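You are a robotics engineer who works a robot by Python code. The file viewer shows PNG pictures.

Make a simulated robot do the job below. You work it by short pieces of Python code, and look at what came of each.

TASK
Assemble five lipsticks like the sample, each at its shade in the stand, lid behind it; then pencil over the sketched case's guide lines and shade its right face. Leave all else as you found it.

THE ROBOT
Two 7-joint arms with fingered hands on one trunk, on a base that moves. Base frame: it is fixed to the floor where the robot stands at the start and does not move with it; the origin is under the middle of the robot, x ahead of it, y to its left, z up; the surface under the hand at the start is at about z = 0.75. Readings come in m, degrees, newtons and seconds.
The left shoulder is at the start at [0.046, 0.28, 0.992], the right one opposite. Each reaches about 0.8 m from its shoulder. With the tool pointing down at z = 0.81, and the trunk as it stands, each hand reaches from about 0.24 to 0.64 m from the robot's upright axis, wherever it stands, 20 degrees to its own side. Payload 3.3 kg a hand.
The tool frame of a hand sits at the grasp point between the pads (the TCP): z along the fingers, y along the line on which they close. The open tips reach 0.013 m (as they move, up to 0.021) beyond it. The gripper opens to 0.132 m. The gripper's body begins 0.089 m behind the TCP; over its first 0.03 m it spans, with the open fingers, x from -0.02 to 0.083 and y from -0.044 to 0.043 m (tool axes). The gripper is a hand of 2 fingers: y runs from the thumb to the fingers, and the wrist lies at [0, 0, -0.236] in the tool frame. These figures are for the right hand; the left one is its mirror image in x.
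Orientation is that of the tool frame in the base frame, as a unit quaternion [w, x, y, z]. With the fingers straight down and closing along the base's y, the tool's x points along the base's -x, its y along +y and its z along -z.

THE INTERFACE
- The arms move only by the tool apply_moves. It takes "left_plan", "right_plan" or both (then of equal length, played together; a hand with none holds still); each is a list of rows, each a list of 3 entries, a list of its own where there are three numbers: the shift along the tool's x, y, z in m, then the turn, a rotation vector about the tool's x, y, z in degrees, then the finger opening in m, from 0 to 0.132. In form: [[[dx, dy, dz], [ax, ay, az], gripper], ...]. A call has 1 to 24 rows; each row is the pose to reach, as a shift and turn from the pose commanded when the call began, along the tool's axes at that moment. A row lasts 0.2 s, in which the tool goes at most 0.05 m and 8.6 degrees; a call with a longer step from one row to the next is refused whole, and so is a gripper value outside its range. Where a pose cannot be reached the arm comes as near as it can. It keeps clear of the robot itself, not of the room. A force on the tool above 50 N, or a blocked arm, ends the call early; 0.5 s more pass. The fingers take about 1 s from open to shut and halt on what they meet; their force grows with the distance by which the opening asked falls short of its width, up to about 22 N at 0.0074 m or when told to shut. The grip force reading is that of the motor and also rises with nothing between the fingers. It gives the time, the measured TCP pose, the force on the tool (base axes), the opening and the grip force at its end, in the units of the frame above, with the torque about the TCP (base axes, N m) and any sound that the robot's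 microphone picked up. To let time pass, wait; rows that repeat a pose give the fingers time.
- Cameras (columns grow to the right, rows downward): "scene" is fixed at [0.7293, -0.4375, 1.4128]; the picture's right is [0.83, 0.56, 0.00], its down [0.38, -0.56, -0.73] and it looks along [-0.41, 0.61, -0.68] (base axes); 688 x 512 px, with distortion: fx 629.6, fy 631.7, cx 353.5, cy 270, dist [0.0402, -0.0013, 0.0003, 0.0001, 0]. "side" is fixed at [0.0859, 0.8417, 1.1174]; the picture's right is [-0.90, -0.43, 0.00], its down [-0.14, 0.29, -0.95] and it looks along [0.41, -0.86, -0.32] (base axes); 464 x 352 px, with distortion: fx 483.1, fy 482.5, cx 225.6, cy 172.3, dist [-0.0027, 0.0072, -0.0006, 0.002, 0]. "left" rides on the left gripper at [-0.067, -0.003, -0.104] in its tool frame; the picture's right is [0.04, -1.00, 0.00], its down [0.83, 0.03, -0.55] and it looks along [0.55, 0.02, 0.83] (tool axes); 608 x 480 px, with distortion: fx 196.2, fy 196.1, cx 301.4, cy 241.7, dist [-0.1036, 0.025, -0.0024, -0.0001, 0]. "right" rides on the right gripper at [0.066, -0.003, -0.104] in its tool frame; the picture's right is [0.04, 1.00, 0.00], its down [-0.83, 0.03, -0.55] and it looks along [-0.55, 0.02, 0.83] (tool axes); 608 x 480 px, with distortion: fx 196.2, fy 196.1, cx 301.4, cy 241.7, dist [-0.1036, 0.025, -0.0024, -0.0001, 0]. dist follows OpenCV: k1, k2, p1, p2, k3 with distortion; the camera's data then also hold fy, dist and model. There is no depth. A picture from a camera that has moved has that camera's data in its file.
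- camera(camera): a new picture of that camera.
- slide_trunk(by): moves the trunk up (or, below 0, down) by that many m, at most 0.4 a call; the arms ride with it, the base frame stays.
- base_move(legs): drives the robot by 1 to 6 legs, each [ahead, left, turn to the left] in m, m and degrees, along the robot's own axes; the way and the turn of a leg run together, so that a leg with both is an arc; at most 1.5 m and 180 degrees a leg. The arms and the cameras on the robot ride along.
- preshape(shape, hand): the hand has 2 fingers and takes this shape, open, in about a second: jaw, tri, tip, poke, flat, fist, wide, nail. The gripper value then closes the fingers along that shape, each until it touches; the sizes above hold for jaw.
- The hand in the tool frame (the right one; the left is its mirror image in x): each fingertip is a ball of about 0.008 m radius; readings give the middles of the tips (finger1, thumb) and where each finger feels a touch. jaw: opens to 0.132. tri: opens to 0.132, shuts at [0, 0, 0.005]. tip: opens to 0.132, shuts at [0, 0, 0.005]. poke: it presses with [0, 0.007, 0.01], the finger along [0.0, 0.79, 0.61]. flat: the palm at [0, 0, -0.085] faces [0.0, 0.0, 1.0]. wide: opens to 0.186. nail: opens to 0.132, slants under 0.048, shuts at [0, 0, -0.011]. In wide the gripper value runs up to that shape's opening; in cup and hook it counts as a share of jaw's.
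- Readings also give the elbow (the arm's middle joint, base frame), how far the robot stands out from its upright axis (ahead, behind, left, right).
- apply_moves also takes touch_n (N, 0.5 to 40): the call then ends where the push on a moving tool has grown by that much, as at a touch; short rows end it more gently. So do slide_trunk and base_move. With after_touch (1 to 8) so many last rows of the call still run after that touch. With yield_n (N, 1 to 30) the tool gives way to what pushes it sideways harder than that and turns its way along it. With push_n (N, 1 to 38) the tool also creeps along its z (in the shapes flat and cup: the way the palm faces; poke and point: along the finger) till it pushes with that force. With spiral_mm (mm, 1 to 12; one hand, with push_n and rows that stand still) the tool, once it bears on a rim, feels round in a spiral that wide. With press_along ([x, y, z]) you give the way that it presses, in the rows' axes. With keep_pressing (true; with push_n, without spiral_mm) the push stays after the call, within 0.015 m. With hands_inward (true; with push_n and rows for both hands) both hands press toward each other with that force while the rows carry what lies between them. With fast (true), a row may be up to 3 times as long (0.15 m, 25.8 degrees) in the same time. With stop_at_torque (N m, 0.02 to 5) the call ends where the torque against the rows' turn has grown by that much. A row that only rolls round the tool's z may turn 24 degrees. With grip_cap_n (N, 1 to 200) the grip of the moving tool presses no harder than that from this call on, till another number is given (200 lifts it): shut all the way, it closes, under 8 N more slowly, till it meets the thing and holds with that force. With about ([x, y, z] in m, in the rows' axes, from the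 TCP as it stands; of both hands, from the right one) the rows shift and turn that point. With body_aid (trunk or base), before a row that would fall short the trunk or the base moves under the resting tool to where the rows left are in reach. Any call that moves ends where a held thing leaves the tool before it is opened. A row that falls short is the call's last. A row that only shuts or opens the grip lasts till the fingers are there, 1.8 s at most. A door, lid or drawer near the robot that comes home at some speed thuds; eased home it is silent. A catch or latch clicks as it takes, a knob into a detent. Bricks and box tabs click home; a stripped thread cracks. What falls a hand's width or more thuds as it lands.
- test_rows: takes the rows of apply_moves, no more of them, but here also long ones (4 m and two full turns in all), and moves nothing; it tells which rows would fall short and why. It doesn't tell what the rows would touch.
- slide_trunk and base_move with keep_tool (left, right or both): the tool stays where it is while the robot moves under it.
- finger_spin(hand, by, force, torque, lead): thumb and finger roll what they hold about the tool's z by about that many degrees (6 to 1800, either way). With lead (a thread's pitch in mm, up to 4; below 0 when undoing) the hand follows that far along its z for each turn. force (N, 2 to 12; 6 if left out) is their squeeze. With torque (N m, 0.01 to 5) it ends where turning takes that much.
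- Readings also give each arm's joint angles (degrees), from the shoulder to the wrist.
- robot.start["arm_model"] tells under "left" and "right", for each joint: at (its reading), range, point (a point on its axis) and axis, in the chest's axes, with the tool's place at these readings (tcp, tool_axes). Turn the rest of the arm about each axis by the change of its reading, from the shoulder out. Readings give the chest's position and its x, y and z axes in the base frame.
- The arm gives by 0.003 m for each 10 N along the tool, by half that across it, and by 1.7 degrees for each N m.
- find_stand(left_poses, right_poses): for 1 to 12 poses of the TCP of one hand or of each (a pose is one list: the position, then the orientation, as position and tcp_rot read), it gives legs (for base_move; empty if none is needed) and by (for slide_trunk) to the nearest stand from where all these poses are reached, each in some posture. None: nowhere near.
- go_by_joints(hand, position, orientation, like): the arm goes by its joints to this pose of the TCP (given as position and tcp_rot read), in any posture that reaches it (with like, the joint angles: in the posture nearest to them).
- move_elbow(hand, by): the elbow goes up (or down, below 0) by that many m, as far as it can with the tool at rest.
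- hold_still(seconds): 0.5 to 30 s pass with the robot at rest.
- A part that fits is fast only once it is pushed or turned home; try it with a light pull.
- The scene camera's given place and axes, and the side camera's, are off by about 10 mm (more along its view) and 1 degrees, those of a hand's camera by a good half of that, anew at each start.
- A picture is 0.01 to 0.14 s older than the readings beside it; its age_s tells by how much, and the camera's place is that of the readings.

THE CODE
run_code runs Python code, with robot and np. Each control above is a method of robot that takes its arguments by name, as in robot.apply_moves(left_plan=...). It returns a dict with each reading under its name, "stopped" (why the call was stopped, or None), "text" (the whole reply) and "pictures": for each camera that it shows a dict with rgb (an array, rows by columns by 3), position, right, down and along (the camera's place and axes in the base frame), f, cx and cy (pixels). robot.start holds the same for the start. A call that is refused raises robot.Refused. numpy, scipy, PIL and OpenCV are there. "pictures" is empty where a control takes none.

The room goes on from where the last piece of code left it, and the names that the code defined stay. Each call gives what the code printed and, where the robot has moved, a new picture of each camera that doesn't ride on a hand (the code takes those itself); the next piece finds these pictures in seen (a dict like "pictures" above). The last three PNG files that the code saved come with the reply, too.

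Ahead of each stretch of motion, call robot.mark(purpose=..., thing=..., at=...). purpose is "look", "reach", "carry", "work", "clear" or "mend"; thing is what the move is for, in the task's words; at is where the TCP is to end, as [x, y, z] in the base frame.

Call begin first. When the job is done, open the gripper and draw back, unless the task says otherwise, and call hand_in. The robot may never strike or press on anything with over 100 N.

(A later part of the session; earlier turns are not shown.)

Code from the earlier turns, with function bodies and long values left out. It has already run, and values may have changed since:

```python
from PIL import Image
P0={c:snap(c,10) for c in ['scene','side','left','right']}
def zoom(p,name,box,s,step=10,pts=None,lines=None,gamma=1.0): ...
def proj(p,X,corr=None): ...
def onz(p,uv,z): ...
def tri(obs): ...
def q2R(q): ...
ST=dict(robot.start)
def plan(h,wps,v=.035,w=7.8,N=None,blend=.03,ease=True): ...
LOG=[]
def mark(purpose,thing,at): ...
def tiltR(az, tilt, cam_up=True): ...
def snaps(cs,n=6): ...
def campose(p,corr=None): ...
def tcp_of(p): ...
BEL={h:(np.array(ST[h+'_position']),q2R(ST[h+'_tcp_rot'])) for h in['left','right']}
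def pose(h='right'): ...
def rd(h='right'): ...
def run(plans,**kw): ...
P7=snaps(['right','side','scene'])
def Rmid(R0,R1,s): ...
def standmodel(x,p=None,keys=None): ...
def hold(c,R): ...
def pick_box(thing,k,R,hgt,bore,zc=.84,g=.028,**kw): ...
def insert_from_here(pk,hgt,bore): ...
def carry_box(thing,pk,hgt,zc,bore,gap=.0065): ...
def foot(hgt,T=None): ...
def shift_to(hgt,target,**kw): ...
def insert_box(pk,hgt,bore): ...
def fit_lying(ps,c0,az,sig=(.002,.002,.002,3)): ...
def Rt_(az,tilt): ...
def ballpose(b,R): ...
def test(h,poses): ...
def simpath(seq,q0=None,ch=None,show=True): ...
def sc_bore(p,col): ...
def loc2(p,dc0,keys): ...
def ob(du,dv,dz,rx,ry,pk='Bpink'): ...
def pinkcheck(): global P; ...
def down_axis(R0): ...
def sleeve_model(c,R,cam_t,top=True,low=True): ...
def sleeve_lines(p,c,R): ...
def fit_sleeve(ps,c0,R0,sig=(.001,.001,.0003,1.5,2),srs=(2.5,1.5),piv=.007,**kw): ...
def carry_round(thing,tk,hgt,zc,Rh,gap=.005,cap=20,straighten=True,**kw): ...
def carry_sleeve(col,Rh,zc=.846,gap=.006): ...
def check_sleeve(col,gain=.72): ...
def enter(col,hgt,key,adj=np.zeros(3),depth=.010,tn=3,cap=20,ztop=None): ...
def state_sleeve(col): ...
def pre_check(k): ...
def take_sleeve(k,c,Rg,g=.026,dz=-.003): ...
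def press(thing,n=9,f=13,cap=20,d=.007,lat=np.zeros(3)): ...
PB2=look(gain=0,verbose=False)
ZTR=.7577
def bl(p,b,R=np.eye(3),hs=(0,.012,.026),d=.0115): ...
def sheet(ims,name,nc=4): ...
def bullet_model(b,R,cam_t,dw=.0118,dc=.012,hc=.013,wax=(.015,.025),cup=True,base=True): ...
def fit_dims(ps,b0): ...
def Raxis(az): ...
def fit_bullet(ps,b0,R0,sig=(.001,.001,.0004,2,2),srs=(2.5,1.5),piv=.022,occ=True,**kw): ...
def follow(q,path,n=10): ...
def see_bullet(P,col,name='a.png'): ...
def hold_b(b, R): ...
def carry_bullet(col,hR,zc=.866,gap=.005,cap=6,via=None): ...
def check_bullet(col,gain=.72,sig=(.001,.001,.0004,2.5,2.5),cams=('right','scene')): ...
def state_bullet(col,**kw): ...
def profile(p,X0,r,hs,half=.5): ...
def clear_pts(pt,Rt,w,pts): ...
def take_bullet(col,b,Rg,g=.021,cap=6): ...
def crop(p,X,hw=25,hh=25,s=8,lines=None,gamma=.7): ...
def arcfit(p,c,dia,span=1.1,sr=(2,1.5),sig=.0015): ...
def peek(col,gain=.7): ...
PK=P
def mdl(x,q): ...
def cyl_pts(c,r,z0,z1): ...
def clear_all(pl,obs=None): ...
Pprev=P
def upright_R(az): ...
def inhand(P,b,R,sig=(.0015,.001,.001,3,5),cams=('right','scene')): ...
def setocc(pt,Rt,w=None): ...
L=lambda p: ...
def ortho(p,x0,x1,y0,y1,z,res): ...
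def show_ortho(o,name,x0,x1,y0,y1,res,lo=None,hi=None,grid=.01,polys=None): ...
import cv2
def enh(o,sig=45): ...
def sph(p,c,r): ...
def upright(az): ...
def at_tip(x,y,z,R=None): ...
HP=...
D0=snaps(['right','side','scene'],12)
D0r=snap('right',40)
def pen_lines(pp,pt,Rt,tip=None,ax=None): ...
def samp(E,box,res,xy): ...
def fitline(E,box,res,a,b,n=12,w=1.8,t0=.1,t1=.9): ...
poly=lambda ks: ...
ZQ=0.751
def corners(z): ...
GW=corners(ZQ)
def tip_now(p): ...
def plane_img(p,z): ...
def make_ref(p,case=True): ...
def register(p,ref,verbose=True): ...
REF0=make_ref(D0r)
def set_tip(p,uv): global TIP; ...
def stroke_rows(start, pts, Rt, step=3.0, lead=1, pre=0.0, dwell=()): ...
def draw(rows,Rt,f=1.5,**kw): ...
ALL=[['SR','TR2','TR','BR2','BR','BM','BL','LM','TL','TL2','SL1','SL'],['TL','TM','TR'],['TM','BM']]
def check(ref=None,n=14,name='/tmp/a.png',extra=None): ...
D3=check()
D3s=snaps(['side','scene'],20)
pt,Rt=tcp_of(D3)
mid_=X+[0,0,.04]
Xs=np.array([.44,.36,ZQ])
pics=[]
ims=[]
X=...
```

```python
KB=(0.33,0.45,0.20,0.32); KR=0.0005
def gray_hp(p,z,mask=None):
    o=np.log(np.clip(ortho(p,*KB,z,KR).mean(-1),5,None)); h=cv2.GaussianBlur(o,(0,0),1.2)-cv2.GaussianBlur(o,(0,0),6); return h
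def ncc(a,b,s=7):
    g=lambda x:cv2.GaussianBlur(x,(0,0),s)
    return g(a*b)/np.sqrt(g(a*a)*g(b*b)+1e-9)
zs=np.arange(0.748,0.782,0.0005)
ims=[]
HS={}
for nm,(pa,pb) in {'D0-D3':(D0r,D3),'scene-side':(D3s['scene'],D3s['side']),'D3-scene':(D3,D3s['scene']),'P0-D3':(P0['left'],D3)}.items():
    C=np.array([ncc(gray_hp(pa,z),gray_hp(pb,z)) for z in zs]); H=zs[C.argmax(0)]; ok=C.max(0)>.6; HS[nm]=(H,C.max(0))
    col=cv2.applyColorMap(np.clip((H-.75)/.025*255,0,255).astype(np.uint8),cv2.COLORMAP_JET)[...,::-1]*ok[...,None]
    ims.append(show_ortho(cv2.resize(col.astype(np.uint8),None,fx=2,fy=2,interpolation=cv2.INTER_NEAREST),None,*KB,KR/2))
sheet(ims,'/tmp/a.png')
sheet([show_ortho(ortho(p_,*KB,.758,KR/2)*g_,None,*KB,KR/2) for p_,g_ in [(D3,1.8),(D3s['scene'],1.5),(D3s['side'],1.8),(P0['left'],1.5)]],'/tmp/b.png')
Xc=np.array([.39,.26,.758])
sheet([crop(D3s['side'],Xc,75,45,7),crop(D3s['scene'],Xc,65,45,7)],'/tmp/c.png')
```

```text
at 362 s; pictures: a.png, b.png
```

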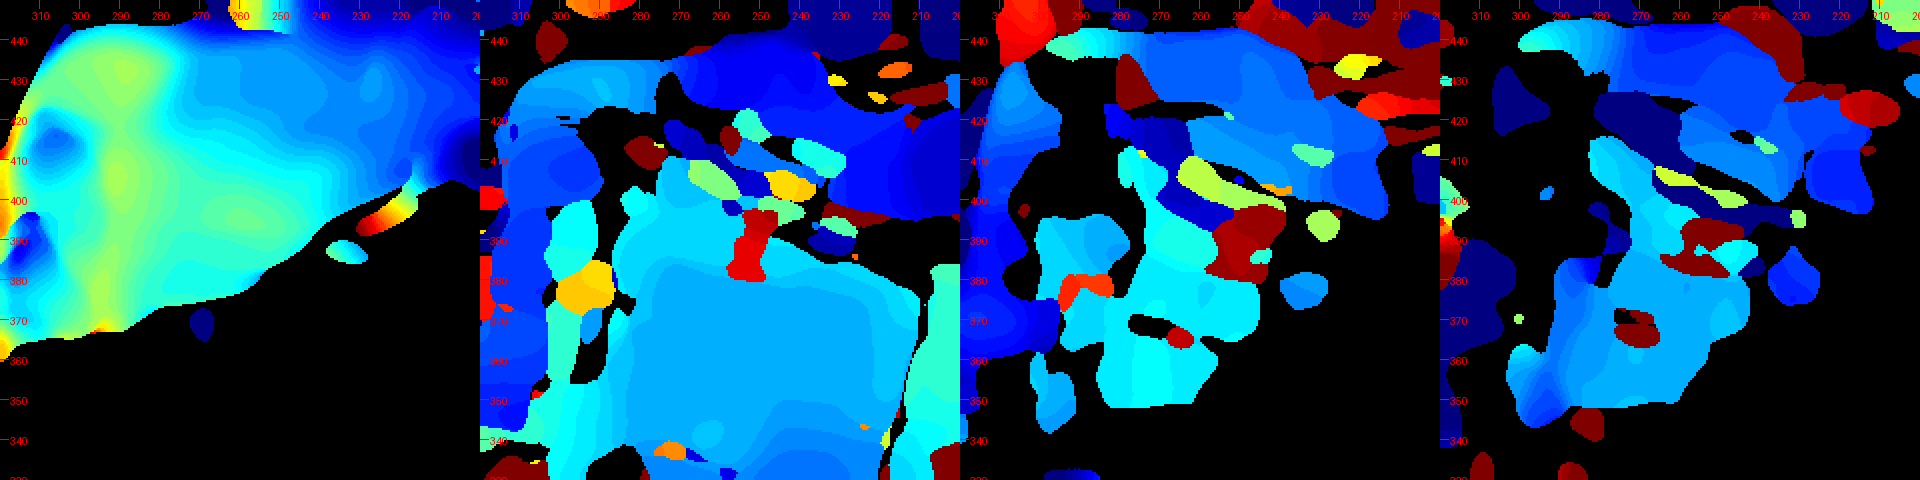

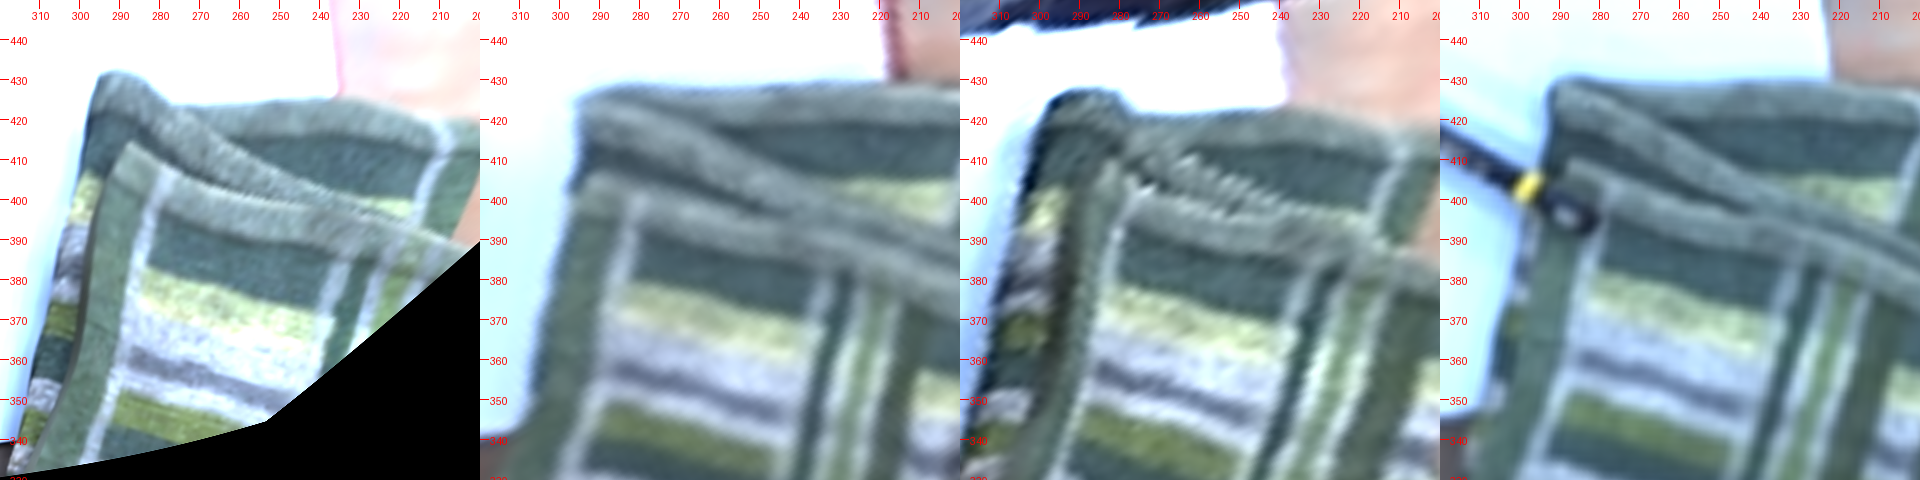

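View /tmp/a.png

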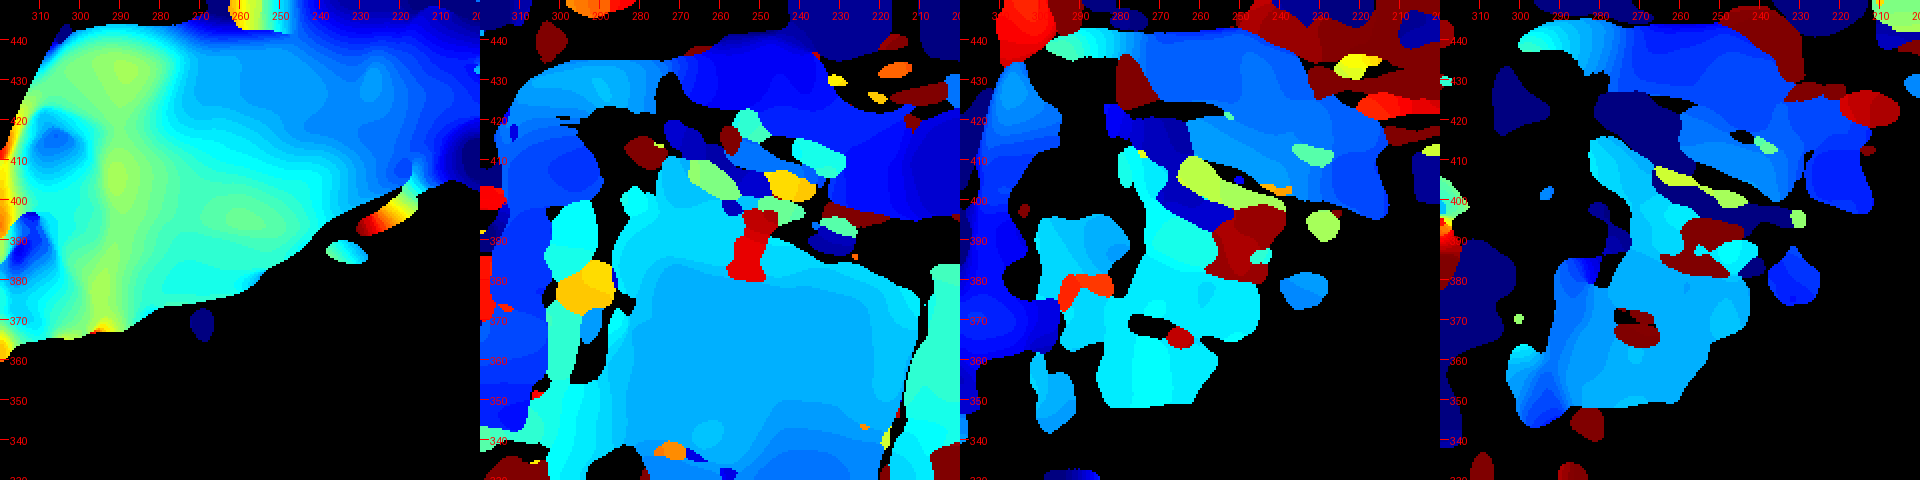

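View /tmp/b.png

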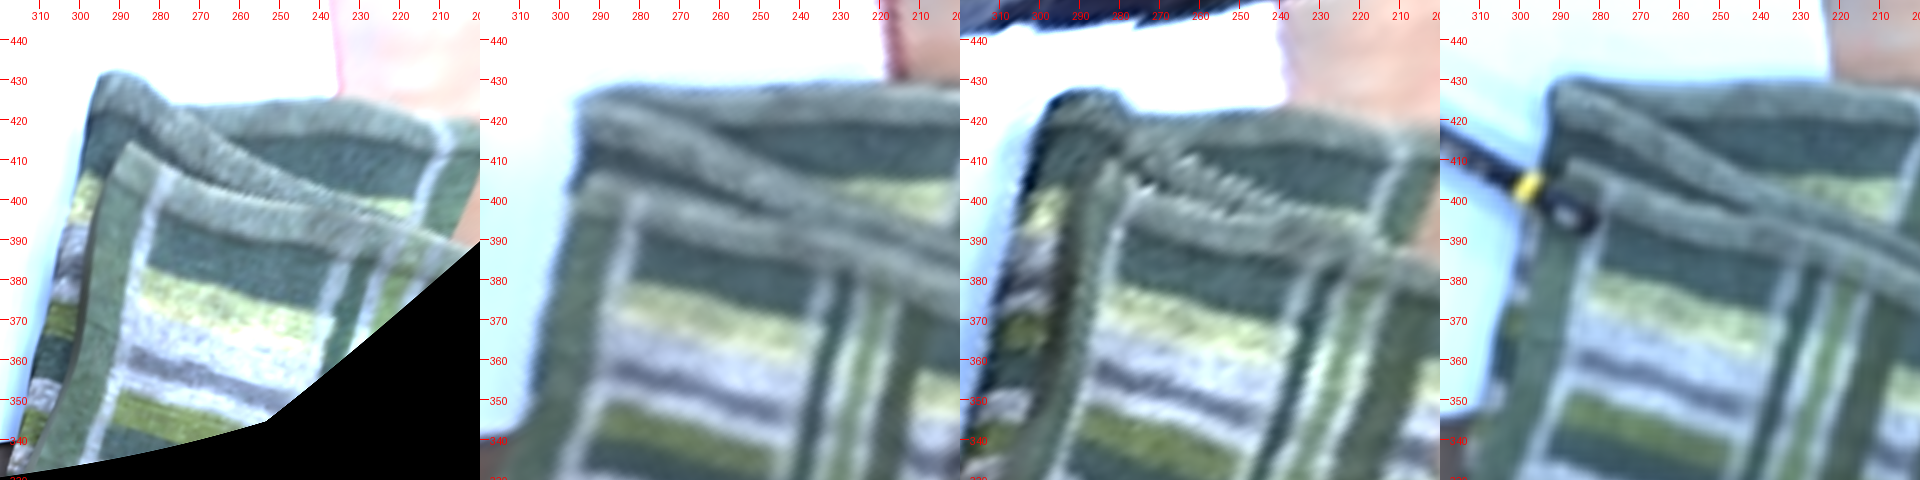

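View /tmp/c.png

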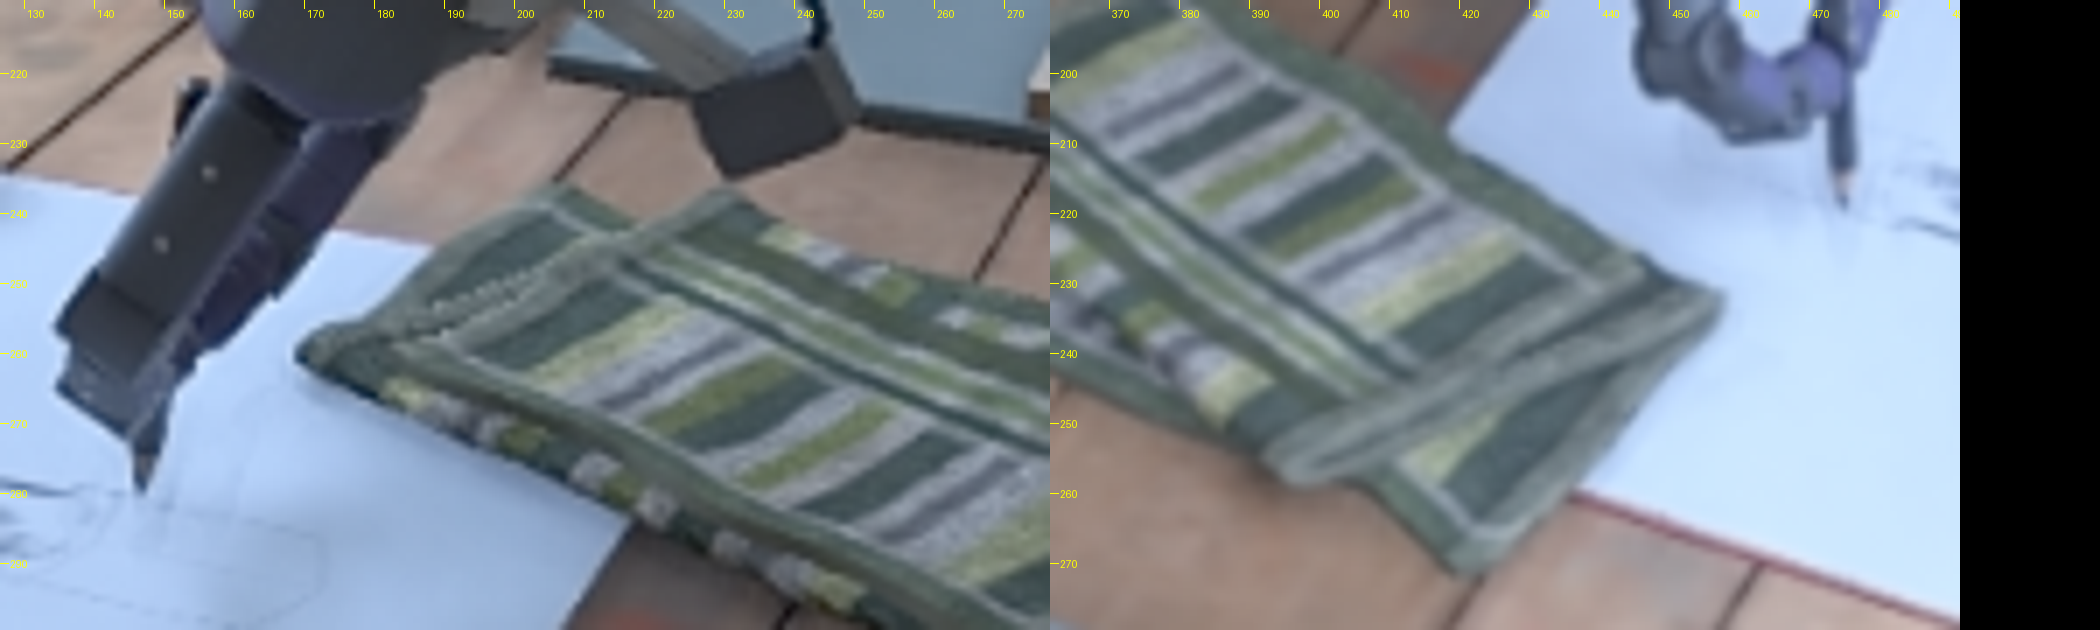

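```python
for nm in HS:
    H,C=HS[nm]; print(nm)
    for (x0_,y0_) in [(.402,.292),(.385,.297),(.37,.30)]:
        d=np.array([np.cos(np.radians(75)),np.sin(np.radians(75))])
        out=[]
        for s_ in range(0,70,6):
            q=np.array([x0_,y0_])-d*s_/1000; i=int((KB[1]-q[0])/KR); j=int((KB[3]-q[1])/KR)
            out.append(f"{(H[i,j]-.75)*1000:4.1f}" if C[i,j]>.6 else '  - ')
        print('  ',x0_,' '.join(out))
names=[k for k,v in globals().items() if not k.startswith('_') and isinstance(v,(float,int,np.ndarray,dict,list,tuple)) and k.isupper()]
print(names)
print(robot.start['arm_model']['right']['range'])
```

```text
D0-D3
   0.402 13.5 13.0 12.0 11.0 11.5 12.0 12.0 11.5 10.5   -  10.0   - 
   0.385 12.5 13.0 11.0 10.5 10.0 10.0   -    -    -    -    -    - 
   0.37 12.5 16.0   -    -    -    -    -    -    -    -    -    - 
scene-side
   0.402  5.0   -   9.5  8.5  8.5  8.5  8.5 23.0  9.0   -    -    - 
   0.385 10.0 16.5  9.0  8.5  7.5  7.5  7.5  7.5  7.5  7.5  7.5  7.5
   0.37 10.5  7.0   -   8.0  7.5  7.5  7.5  7.5  7.5  7.5  7.5  7.5
D3-scene
   0.402   -    -    -    -   9.5 10.0  2.0 24.0 24.5   -    -    - 
   0.385  8.5  8.5  8.0   -   9.0  9.0  9.0  9.0  9.0   -    -    - 
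   0.37  2.5   -   8.5  9.0  9.0  9.5  9.0  9.0   -    -    -    - 
P0-D3
   0.402  6.0   -   0.5   -   8.5  8.5 26.0 26.5  9.5   -    -    - 
   0.385   -    -   5.0   -   7.5  7.5  7.5  7.5  8.0  7.5   -    - 
   0.37 13.0   -   6.0  7.0  7.5  8.0  7.5  7.5   -    -    -    - 
['P', 'P0', 'CORR', 'OBS', 'CN', 'W', 'S0', 'T', 'KN', 'SC', 'SI', 'LE', 'RI', 'RD', 'ST', 'R', 'YAW', 'U', 'V', 'ZZ', 'GR', 'LOG', 'RX', 'AM', 'MM', 'TG', 'P1', 'P2', 'P3', 'COL', 'OB2', 'MOUNT', 'BEL', 'P4', 'LM', 'P5', 'ZT', 'ZS', 'HELD', 'P6', 'OCC', 'HC', 'HL', 'AC', 'P7', 'RV', 'Q', 'OY', 'W0', 'YAW0', 'R0', 'R1', 'TRUE', 'PL', 'ZC', 'ZL', 'X', 'R2', 'RM', 'HS', 'PB1', 'PB2', 'PB3', 'PB4', 'ZTR', 'PS', 'RP', 'HB', 'O0', 'X0', 'A1', 'A0', 'PSAMP', 'PK', 'RP2', 'R2_', 'H0', 'TIPC', 'R3', 'T_', 'C_', 'B_', 'E_', 'ZP', 'TN', 'LN', 'J', 'PN1', 'TN0', 'PN2', 'PN3', 'PN4', 'PN5', 'TIP', 'AX', 'RW', 'HP', 'D0', 'E0', 'G', 'X3', 'ZQ', 'GP', 'GW', 'D1', 'HM', 'RB', 'RR', 'REF', 'REFM', 'REF0', 'D2', 'ZQ_', 'CB', 'CR', 'ALL', 'REF1', 'D3', 'P_', 'KB', 'KR', 'C', 'H']
[[-66.0, 170.0], [-23.0, 147.0], [-147.0, 147.0], [2.0, 144.0], [-84.0, 84.0], [-115.0, 115.0], [-172.0, 172.0]]
at 362 s; pictures: none, as the robot has not moved
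```

```python
import re
rec=[]
for t in LOG:
    g=lambda k:(re.search(r'^'+k+r': (.*)$',t,re.M) or [None,None])[1]
    if g('right_gripper_force') and float(g('right_gripper_force'))>8.5: rec.append((g('time'),g('right_shape'),g('right_gripper_width'),g('right_gripper_force'),g('right_touch'),g('right_ft_torque')))
print(len(rec))
for x in rec[::max(1,len(rec)//25)]: print(x)
# pencil in hand now
pt,Rt=tcp_of(D3); s=D3s['side']; c=D3s['scene']
tipW=tri([(D3,(294.7,206.3)),(s,(146.6,280.2)),(c,(474.8,219.8))]); endW=tri([(D3,(295.0,343.5)),(s,(154.7,221.5))]); bandW=tri([(D3,(295,302)),(c,(473.9,180.7))])
for X in (tipW,bandW,endW): print(X,Rt.T@(X-pt)*1000,np.linalg.norm(X-tipW))
```

```text
25
('127.6', 'jaw', '0.018', '9.5', '[[0.0001, 0.01, 0.0054], [0.0007, -0.0111, 0.0036]]', '[0.01, -0.01, -0.03]')
('131.3', 'jaw', '0.0183', '8.8', '[[0.0001, 0.0101, 0.0048], [-0.0001, -0.0122, 0.0034]]', '[0.02, 0.0, -0.01]')
('132.6', 'jaw', '0.0162', '8.9', '[[-0.0001, 0.0104, 0.0049], [-0.0013, -0.0101, 0.0041]]', '[0.0, 0.01, 0.03]')
('134.4', 'jaw', '0.0162', '9.5', '[[0.0, 0.0104, 0.0046], [0.0002, -0.0118, 0.0029]]', '[-0.01, 0.01, -0.04]')
('135.9', 'jaw', '0.0168', '9.3', '[[0.0011, 0.0096, 0.0054], [-0.0001, -0.0109, 0.0044]]', '[-0.04, -0.02, 0.01]')
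('137.3', 'jaw', '0.0168', '9.1', '[[0.0003, 0.0096, 0.0044], [-0.0003, -0.0112, 0.0043]]', '[0.0, 0.01, -0.02]')
('140.7', 'jaw', '0.017', '13.9', '[[-0.0002, 0.0102, 0.0042], [-0.0002, -0.0109, 0.0042]]', '[0.02, -0.02, 0.0]')
('143.1', 'jaw', '0.0166', '13.7', '[[0.0001, 0.0099, 0.0049], [0.0004, -0.0115, 0.0049]]', '[0.0, 0.01, -0.01]')
('144.5', 'jaw', '0.0171', '14.1', '[[0.0, 0.0104, 0.0047], [-0.0006, -0.0106, 0.0043]]', '[0.01, 0.02, -0.01]')
('153.7', 'jaw', '0.0108', '20.4', '[[-0.0001, 0.0093, 0.0044], [-0.0002, -0.0073, 0.0054]]', '[0.0, 0.01, 0.01]')
('155.6', 'jaw', '0.0108', '20.2', '[[-0.0009, 0.0092, 0.0046], [-0.0008, -0.0075, 0.005]]', '[0.0, 0.02, -0.02]')
('157.2', 'jaw', '0.0109', '19.9', '[[0.0003, 0.0091, 0.0057], [-0.0005, -0.0072, 0.0056]]', '[0.01, 0.02, 0.0]')
('158.3', 'jaw', '0.0107', '19.9', '[[0.0005, 0.0091, 0.0055], [0.0005, -0.0077, 0.0064]]', '[-0.01, 0.01, -0.02]')
('167.1', 'jaw', '0.0111', '20.2', '[[-0.0007, 0.0081, 0.0065], [0.0, -0.0076, 0.0052]]', '[-0.02, 0.01, 0.0]')
('168.9', 'jaw', '0.0111', '19.6', '[[-0.0005, 0.0076, 0.0065], [-0.0001, -0.0084, 0.005]]', '[-0.01, 0.02, -0.01]')
('170.9', 'jaw', '0.0116', '19.7', '[[0.0001, 0.0082, 0.0045], [-0.0001, -0.0081, 0.0061]]', '[-0.02, 0.04, 0.0]')
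('179.9', 'jaw', '0.0129', '20.1', '[[-0.0003, 0.0088, 0.0048], [0.0001, -0.0071, 0.0049]]', '[-0.01, -0.02, 0.01]')
('181.8', 'jaw', '0.013', '19.3', '[[0.0, 0.0082, 0.0055], [-0.0001, -0.0065, 0.0049]]', '[-0.01, 0.0, -0.03]')
('183.8', 'jaw', '0.0138', '20.0', '[[0.0003, 0.0093, 0.005], [-0.0001, -0.007, 0.0049]]', '[-0.04, 0.0, -0.03]')
('192.4', 'jaw', '0.0109', '9.0', '[[0.0, 0.009, 0.0062], [0.0013, -0.0078, 0.0059]]', '[-0.04, -0.05, 0.01]')
('194.3', 'jaw', '0.0114', '12.9', '[[0.0005, 0.0096, 0.0046], [0.0011, -0.0071, 0.0048]]', '[0.02, 0.01, 0.0]')
('196.4', 'jaw', '0.0123', '20.2', '[[0.0011, 0.0088, 0.0042], [0.0008, -0.0067, 0.0043]]', '[0.02, 0.0, -0.04]')
('206.2', 'jaw', '0.0121', '9.0', '[[-0.0021, 0.0085, 0.0049], [-0.0019, -0.0081, 0.0047]]', '[0.01, -0.03, 0.0]')
('210.3', 'jaw', '0.0123', '20.3', '[[-0.0009, 0.0075, 0.0049], [-0.0009, -0.0081, 0.0055]]', '[-0.04, -0.01, -0.01]')
('224.4', 'jaw', '0.0082', '9.9', '[[0.0009, 0.0058, 0.0059], [0.0012, -0.0053, 0.0036]]', '[0.01, -0.02, 0.02]')
[0.4308 0.3481 0.7517] [10.8974 -3.7834 29.8836] 0.0
[0.4174 0.3476 0.8246] [-11.6667  -1.1606 -40.6064] 0.0740598241708647
[0.4129 0.3477 0.845 ] [-17.3894  -0.1735 -60.6395] 0.0949084566860578
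at 362 s; pictures: none, as the robot has not moved
```

```python
pt,Rt=tcp_of(D3); BEL['right']=(pt.copy(),Rt.copy())
TIP=Rt.T@(tipW-pt); AX=Rt.T@(tipW-endW); AX/=np.linalg.norm(AX); print(TIP*1000,AX)
AZL=78; dL=np.array([np.cos(np.radians(AZL)),np.sin(np.radians(AZL)),0])
HEM=np.array([0.384,0.298,0.762])
RL=tiltR(AZL+2.4,65,True); a=RL@AX; print('pencil az',np.degrees(np.arctan2(a[1],a[0])),'slope',np.degrees(np.arcsin(a[2])))
def lay(h):  # TCP with the pencil's point L=39 mm h over the hem's outer edge
    return HEM+[0,0,h]-RL@(TIP-AX*.039)
p0,R0=pose()
pe=lay(0.020)
mid=Rmid(R0,RL,.5); pm=(p0+pe)/2+[0.005,0.005,0.035]
pl=plan('right',[(p0+[0,0,.012],Rmid(R0,RL,.03),0),(pm,mid,0),(pe,RL,0)],v=.02,w=7.8)
print(len(pl),pe); print('hand low',[round(((p+HP@R.T)[:,2].min()-.75)*1000) for p,R,g in pl]); print('tip',[round((p+R@TIP)[2]*1000-750) for p,R,g in pl])
print(clear_all(pl)); print(test('right',[(p,R) for p,R,g in pl][:23]+[(lay(.007),RL)]))
q=np.array(ST['right_joint angles'])
for i in range(0,len(pl)-1,3):
    j=min(i+3,len(pl)-1); q,w_,el=follow(q,[pl[i][:2],pl[j][:2]],4); print('  ',np.round(q).astype(int),round(w_,4),np.round(el,2))
print('wrist',lay(.007)+RL@[0,0,-.236],ZTR)
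```

```text
[10.8974 -3.7834 29.8836] [ 0.298  -0.038   0.9538]
pencil az 82.59934964274093 slope -7.64137781335238
19 [0.3874 0.3045 0.7796]
hand low [41, 46, 48, 51, 54, 56, 56, 54, 52, 50, 47, 44, 40, 36, 33, 29, 25, 22, 20]
tip [12, 16, 18, 21, 24, 28, 31, 33, 35, 36, 36, 36, 35, 34, 32, 31, 29, 27, 27]
[210, 209, 207, 206, 201, 194, 188, 182, 172, 161, 149, 137, 126, 116, 109, 106, 107, 110, 112]
every row is in reach
   [  70   25 -101  100  -60  -39  103] 0.0 [0.4  0.09 1.15]
   [ 65  38 -95 103 -48 -29 104] 0.0 [0.39 0.03 1.15]
   [ 57  48 -91 104 -34 -18 107] 0.0 [ 0.37 -0.02  1.13]
   [ 45  54 -87 101 -19  -5 112] 0.0 [ 0.34 -0.06  1.12]
   [ 32  55 -84  95  -2   8 121] 0.0 [ 0.31 -0.08  1.09]
   [ 22  53 -81  89   9  16 130] 0.0 [ 0.28 -0.08  1.07]
wrist [0.3518 0.0936 0.8663] 0.7577
at 362 s; pictures: scene, side
```

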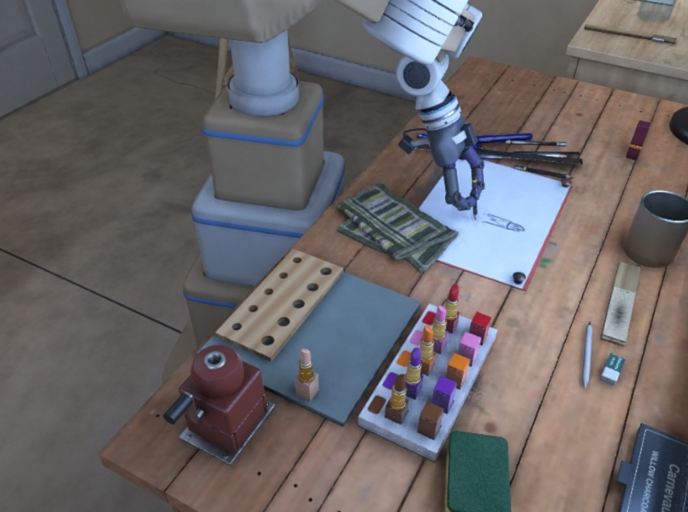

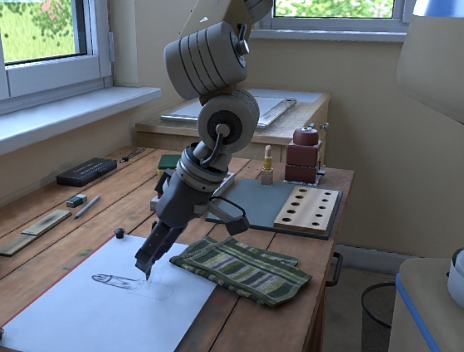

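```python
RL=tiltR(AZL-2.2,65,True); pe=lay(0.019)
mid=Rmid(R0,RL,.5); pm=(p0+pe)/2+[0.005,0.005,0.033]
pl=plan('right',[(p0+[0,0,.008],Rmid(R0,RL,.05),0),(pm,mid,0),(pe,RL,0)],v=.02,w=7.6)
print(len(pl),[round((p+R@TIP)[2]*1000-750) for p,R,g in pl])
mark('mend','pencil: rest it on the cloth for a firmer grip',lay(.007))
r=run({'right':pl},grip_cap_n=5)
print(r.get('right_touch'))
D4=snaps(['right','side','scene'],10)
p=D4['right']; pt,Rt=tcp_of(p)
zoom(p,'/tmp/a.png',(150,100,460,420),3.5,step=20,gamma=.8)
X=pt+Rt@(TIP-AX*.04)
sheet([crop(D4['side'],X,50,40,10,lines=pen_lines(D4['side'],pt,Rt)),crop(D4['scene'],X,45,40,10,lines=pen_lines(D4['scene'],pt,Rt))],'/tmp/b.png')
```

```text
19 [7, 12, 15, 18, 21, 25, 28, 31, 32, 34, 34, 34, 34, 32, 31, 29, 28, 26, 26]
   >> stopped in row 19 (right hand): the held thing left the tool; the commanded pose is now the measured one
[right] t=365.9 p=[0.3864 0.3016 0.7774] err=[-1.5 -2.6 -1.2] er=[-0.7 -0.4  0.6] F=[-0.2, 0.6, 0.1] w=0.0001 gf=3.2 j=[20, 53, -82, 92, 14, 11, 130] stop=stopped in row 19 (right hand): the held thing left the tool; the commanded pose is now the measured one
None
at 366 s; pictures: scene, side, a.png, b.png
```

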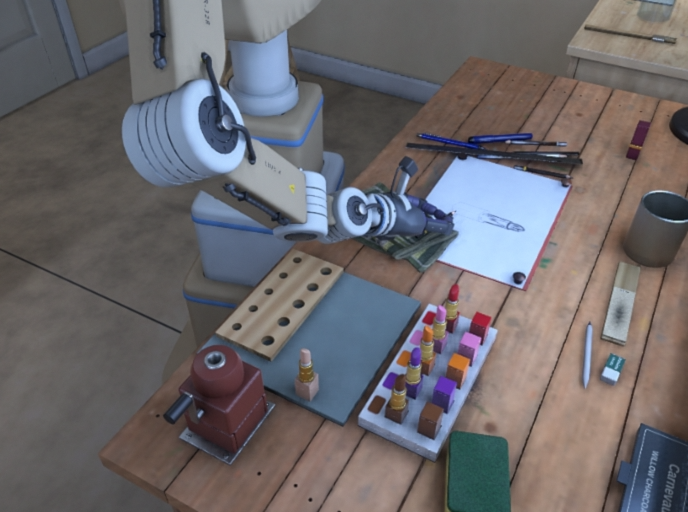

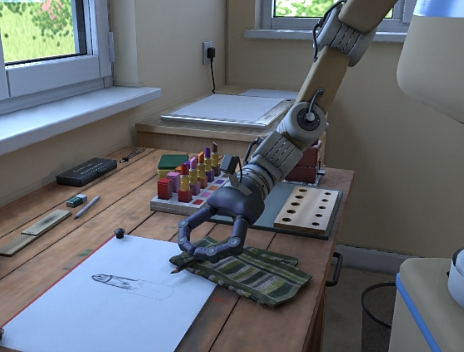

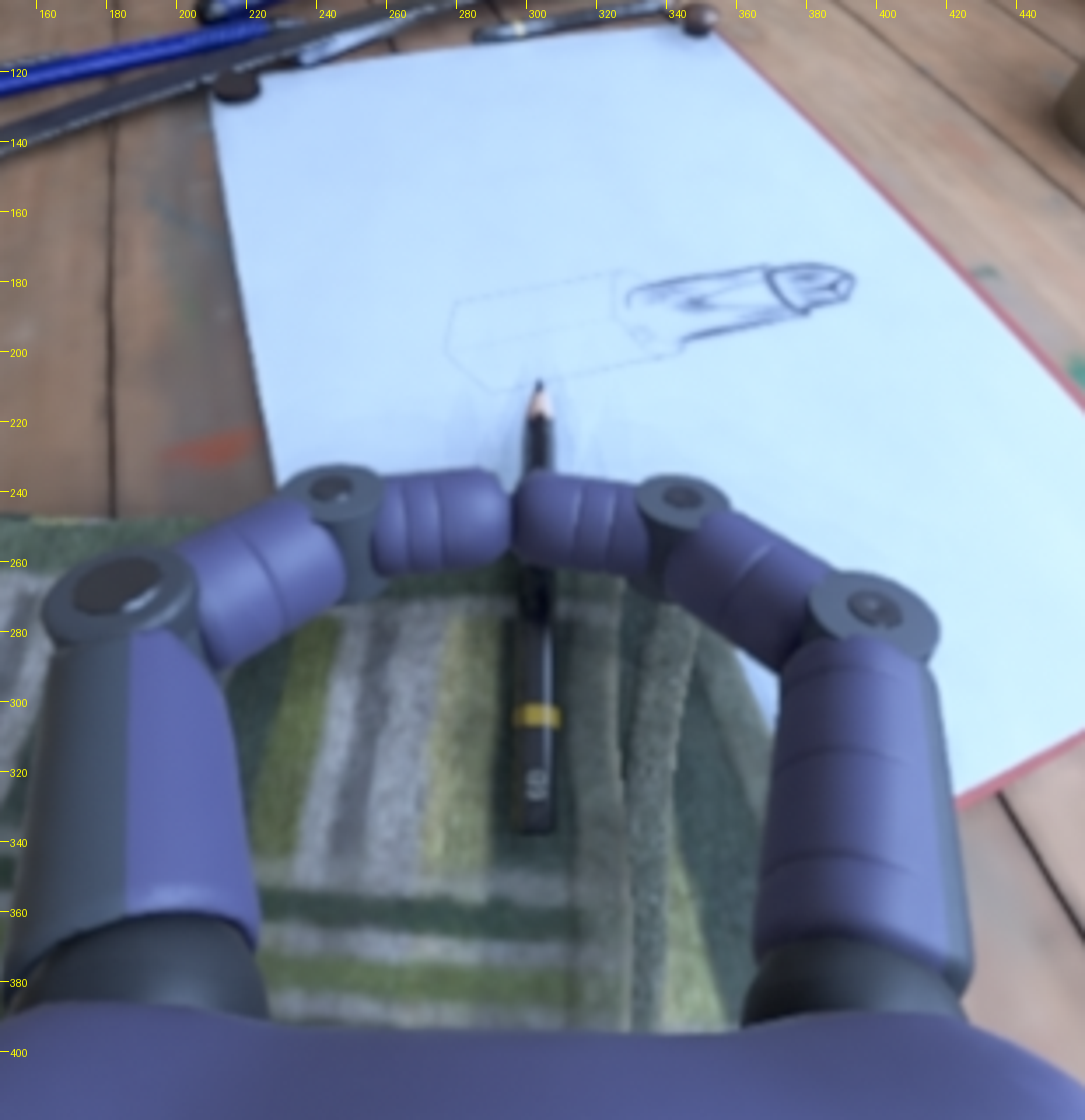

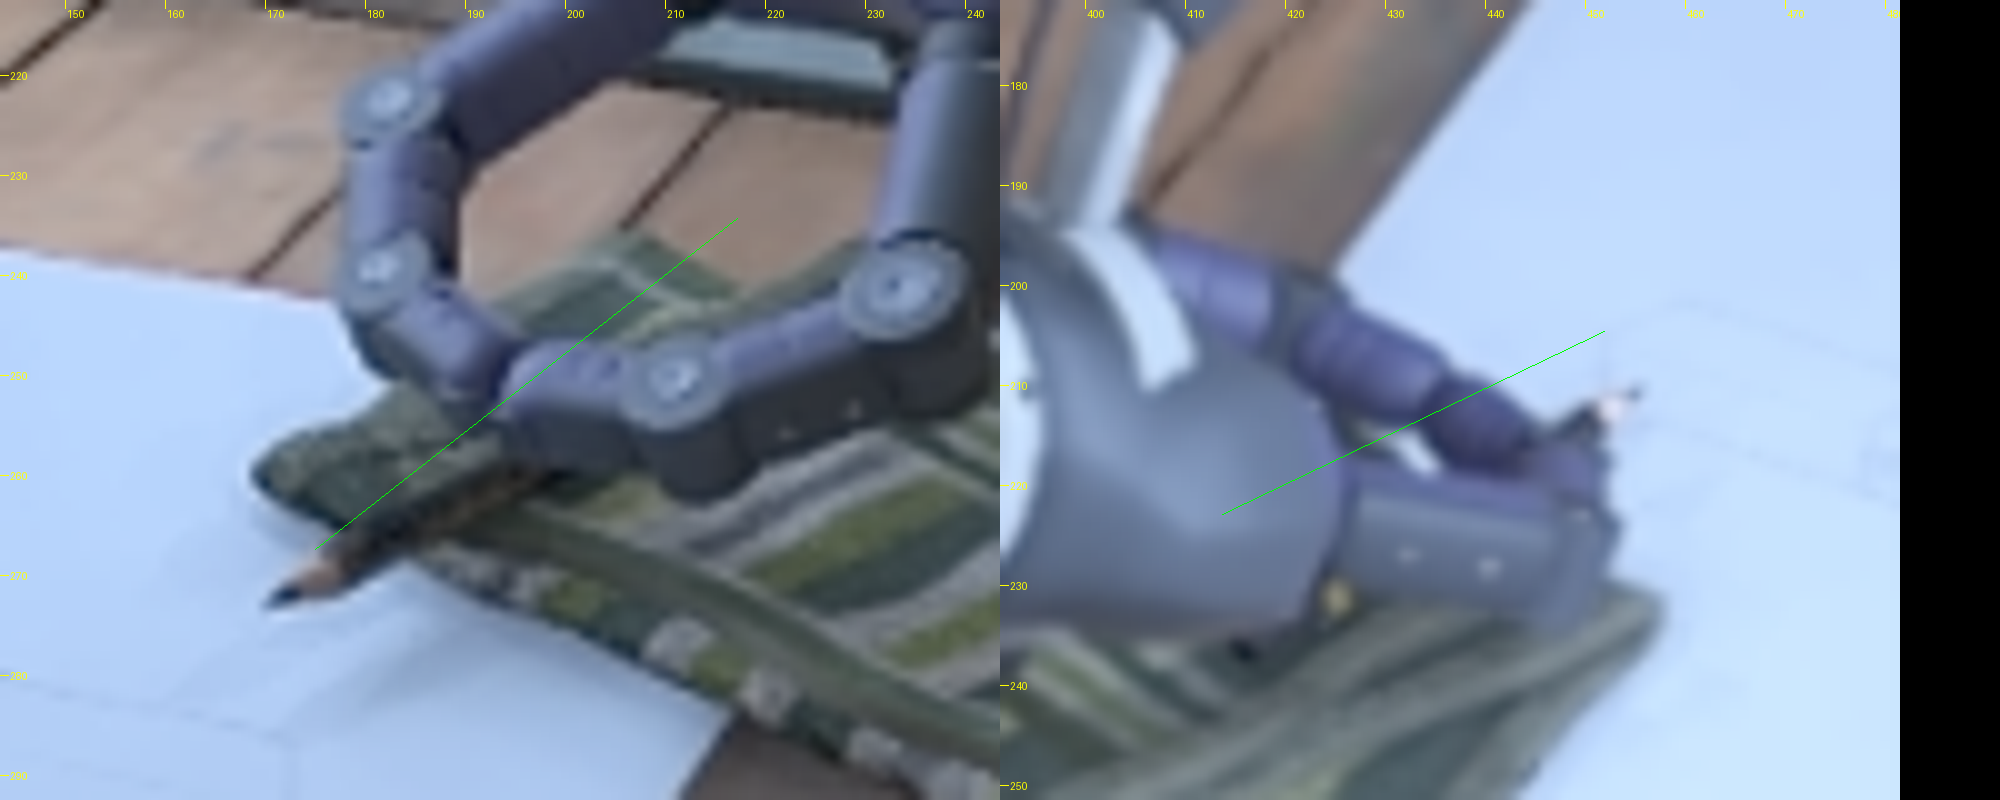

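```python
p=D4['right']; s=D4['side']; c=D4['scene']
register(p,REF0)
pt,Rt=tcp_of(p); print(pt,rd()[0])
tip=tri([(p,(303.7,207.3)),(s,(169.7,273.3)),(c,(455.7,210.6))])
band=tri([(p,(302.8,305.2)),(c,(425.3,231.3))]); end=tri([(p,(302.0,336.5)),(c,(415.5,237.0))])
print(tip,band,end,np.linalg.norm(tip-band),np.linalg.norm(tip-end))
print(proj(p,tip),proj(s,tip),proj(c,tip))
print(tri([(p,(303.7,207.3)),(s,(169.7,273.3))]),tri([(p,(303.7,207.3)),(c,(455.7,210.6))]),tri([(s,(169.7,273.3)),(c,(455.7,210.6))]))
# how the fixed cameras see the sketch in the D0 frame
ims=[]
for q in (p,s,c):
    o=ortho(q,0.375,0.52,0.33,0.395,ZQ,0.00015); ims.append(show_ortho(enh(o),None,0.375,0.52,0.33,0.395,0.00015,.7,1.02,polys=[[GW[k] for k in ks] for ks in ALL]))
ims.append(show_ortho(enh(ortho(p,0.375,0.52,0.33,0.395,ZQ,0.00015)),None,0.375,0.52,0.33,0.395,0.00015,.7,1.02))
sheet(ims,'/tmp/a.png')
zoom(p,'/tmp/b.png',(280,195,330,345),8,step=5,gamma=.6)
```

```text
dc mm [-0.03  0.49 -0.27] deg [0.   0.05 0.12] rms 5.57 n 8291
[0.3886 0.301  0.7772] [0.3864 0.3016 0.7774]
[0.4003 0.3357 0.7646] [0.384  0.2627 0.761 ] [0.3784 0.2444 0.759 ] 0.07486072095582359 0.09402830187112045
[[302.4835 208.8631]] [[169.3207 272.9798]] [[456.2104 210.3031]]
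[0.4005 0.3362 0.7649] [0.4007 0.3345 0.7659] [0.3998 0.3353 0.764 ]
at 366 s; pictures: a.png, b.png
```

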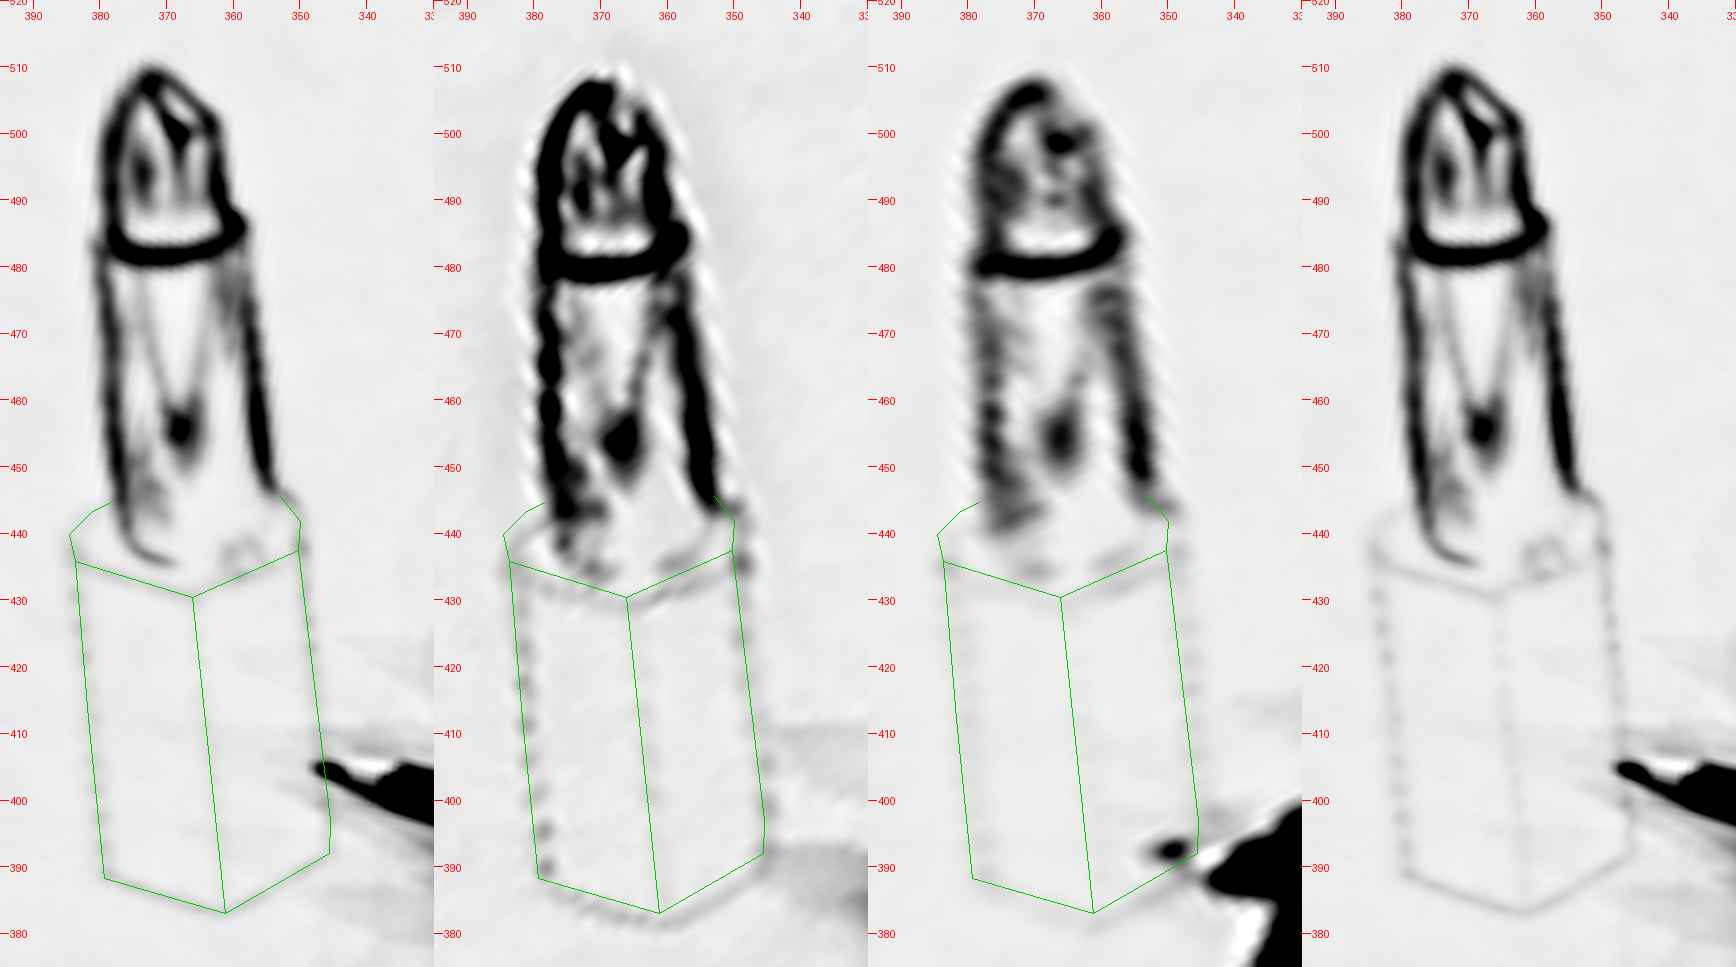

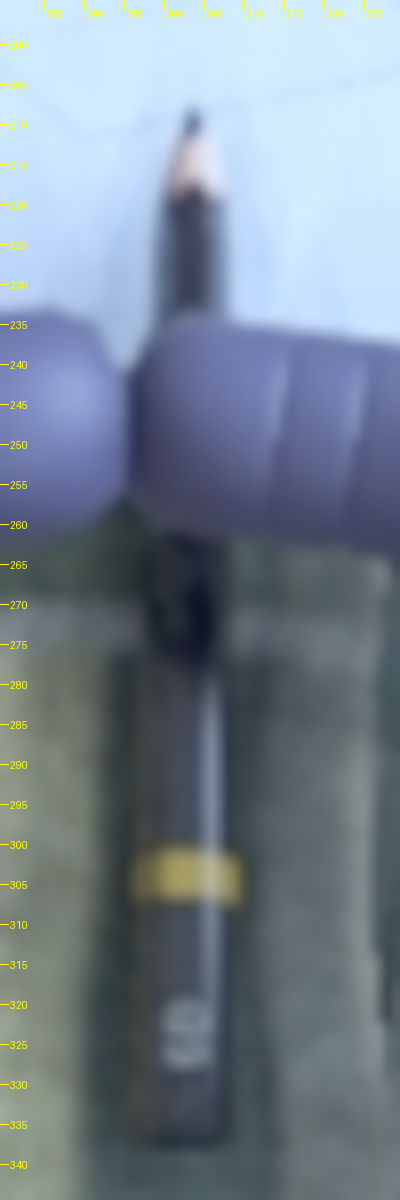

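```python
def shift_cam(q,d):
    q['dc']=np.zeros(6); R,t=campose(q); q['dc']=np.r_[q['_R'].T@np.array(d),0,0,0]; return q
# measure the shift by correlating the dark sketch
bx=(0.445,0.515,0.35,0.39); rs=0.0001
A=enh(ortho(p,*bx,ZQ,rs)); SH={}
for q in (s,c):
    q['dc']=np.zeros(6); B=enh(ortho(q,*bx,ZQ,rs))
    m=cv2.matchTemplate(B.astype(np.float32),A[40:-40,40:-40].astype(np.float32),cv2.TM_CCOEFF_NORMED); i,j=np.unravel_index(m.argmax(),m.shape)
    SH[q['name']]=np.array([(i-40)*rs,(j-40)*rs,0]); print(q['name'],SH[q['name']],m.max()); shift_cam(q,SH[q['name']])
tip=tri([(p,(303.6,207.8)),(s,(169.7,273.3)),(c,(455.7,210.6))])
band=tri([(p,(302.7,305.0)),(c,(425.3,231.3))]); end=tri([(p,(302.0,336.0)),(c,(415.5,237.0))])
print(tip,band,end,np.linalg.norm(tip-band),np.linalg.norm(tip-end)); print(proj(p,tip),proj(s,tip),proj(c,tip))
dN=(tip-band)/np.linalg.norm(tip-band); print('az',np.degrees(np.arctan2(dN[1],dN[0])),'slope',np.degrees(np.arcsin(dN[2])))
Lp=lambda q:[proj(q,np.array([tip,tip-dN*.096]))]
sheet([crop(s,tip-dN*.025,25,18,18,lines=Lp(s)),crop(c,tip-dN*.045,35,20,14,lines=Lp(c))],'/tmp/a.png')
```

```text
side [0.0019 0.0007 0.    ] 0.94581765
scene [0.0017 0.0013 0.    ] 0.93311936
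[0.4015 0.3365 0.7643] [0.3848 0.2635 0.7607] [0.3793 0.2452 0.7589] 0.0749618004031685 0.09415497365524636
[[303.6434 208.0953]] [[169.7151 273.336 ]] [[455.7785 210.4596]]
az 77.13090615693271 slope 2.7573415948691857
at 366 s; pictures: a.png
```

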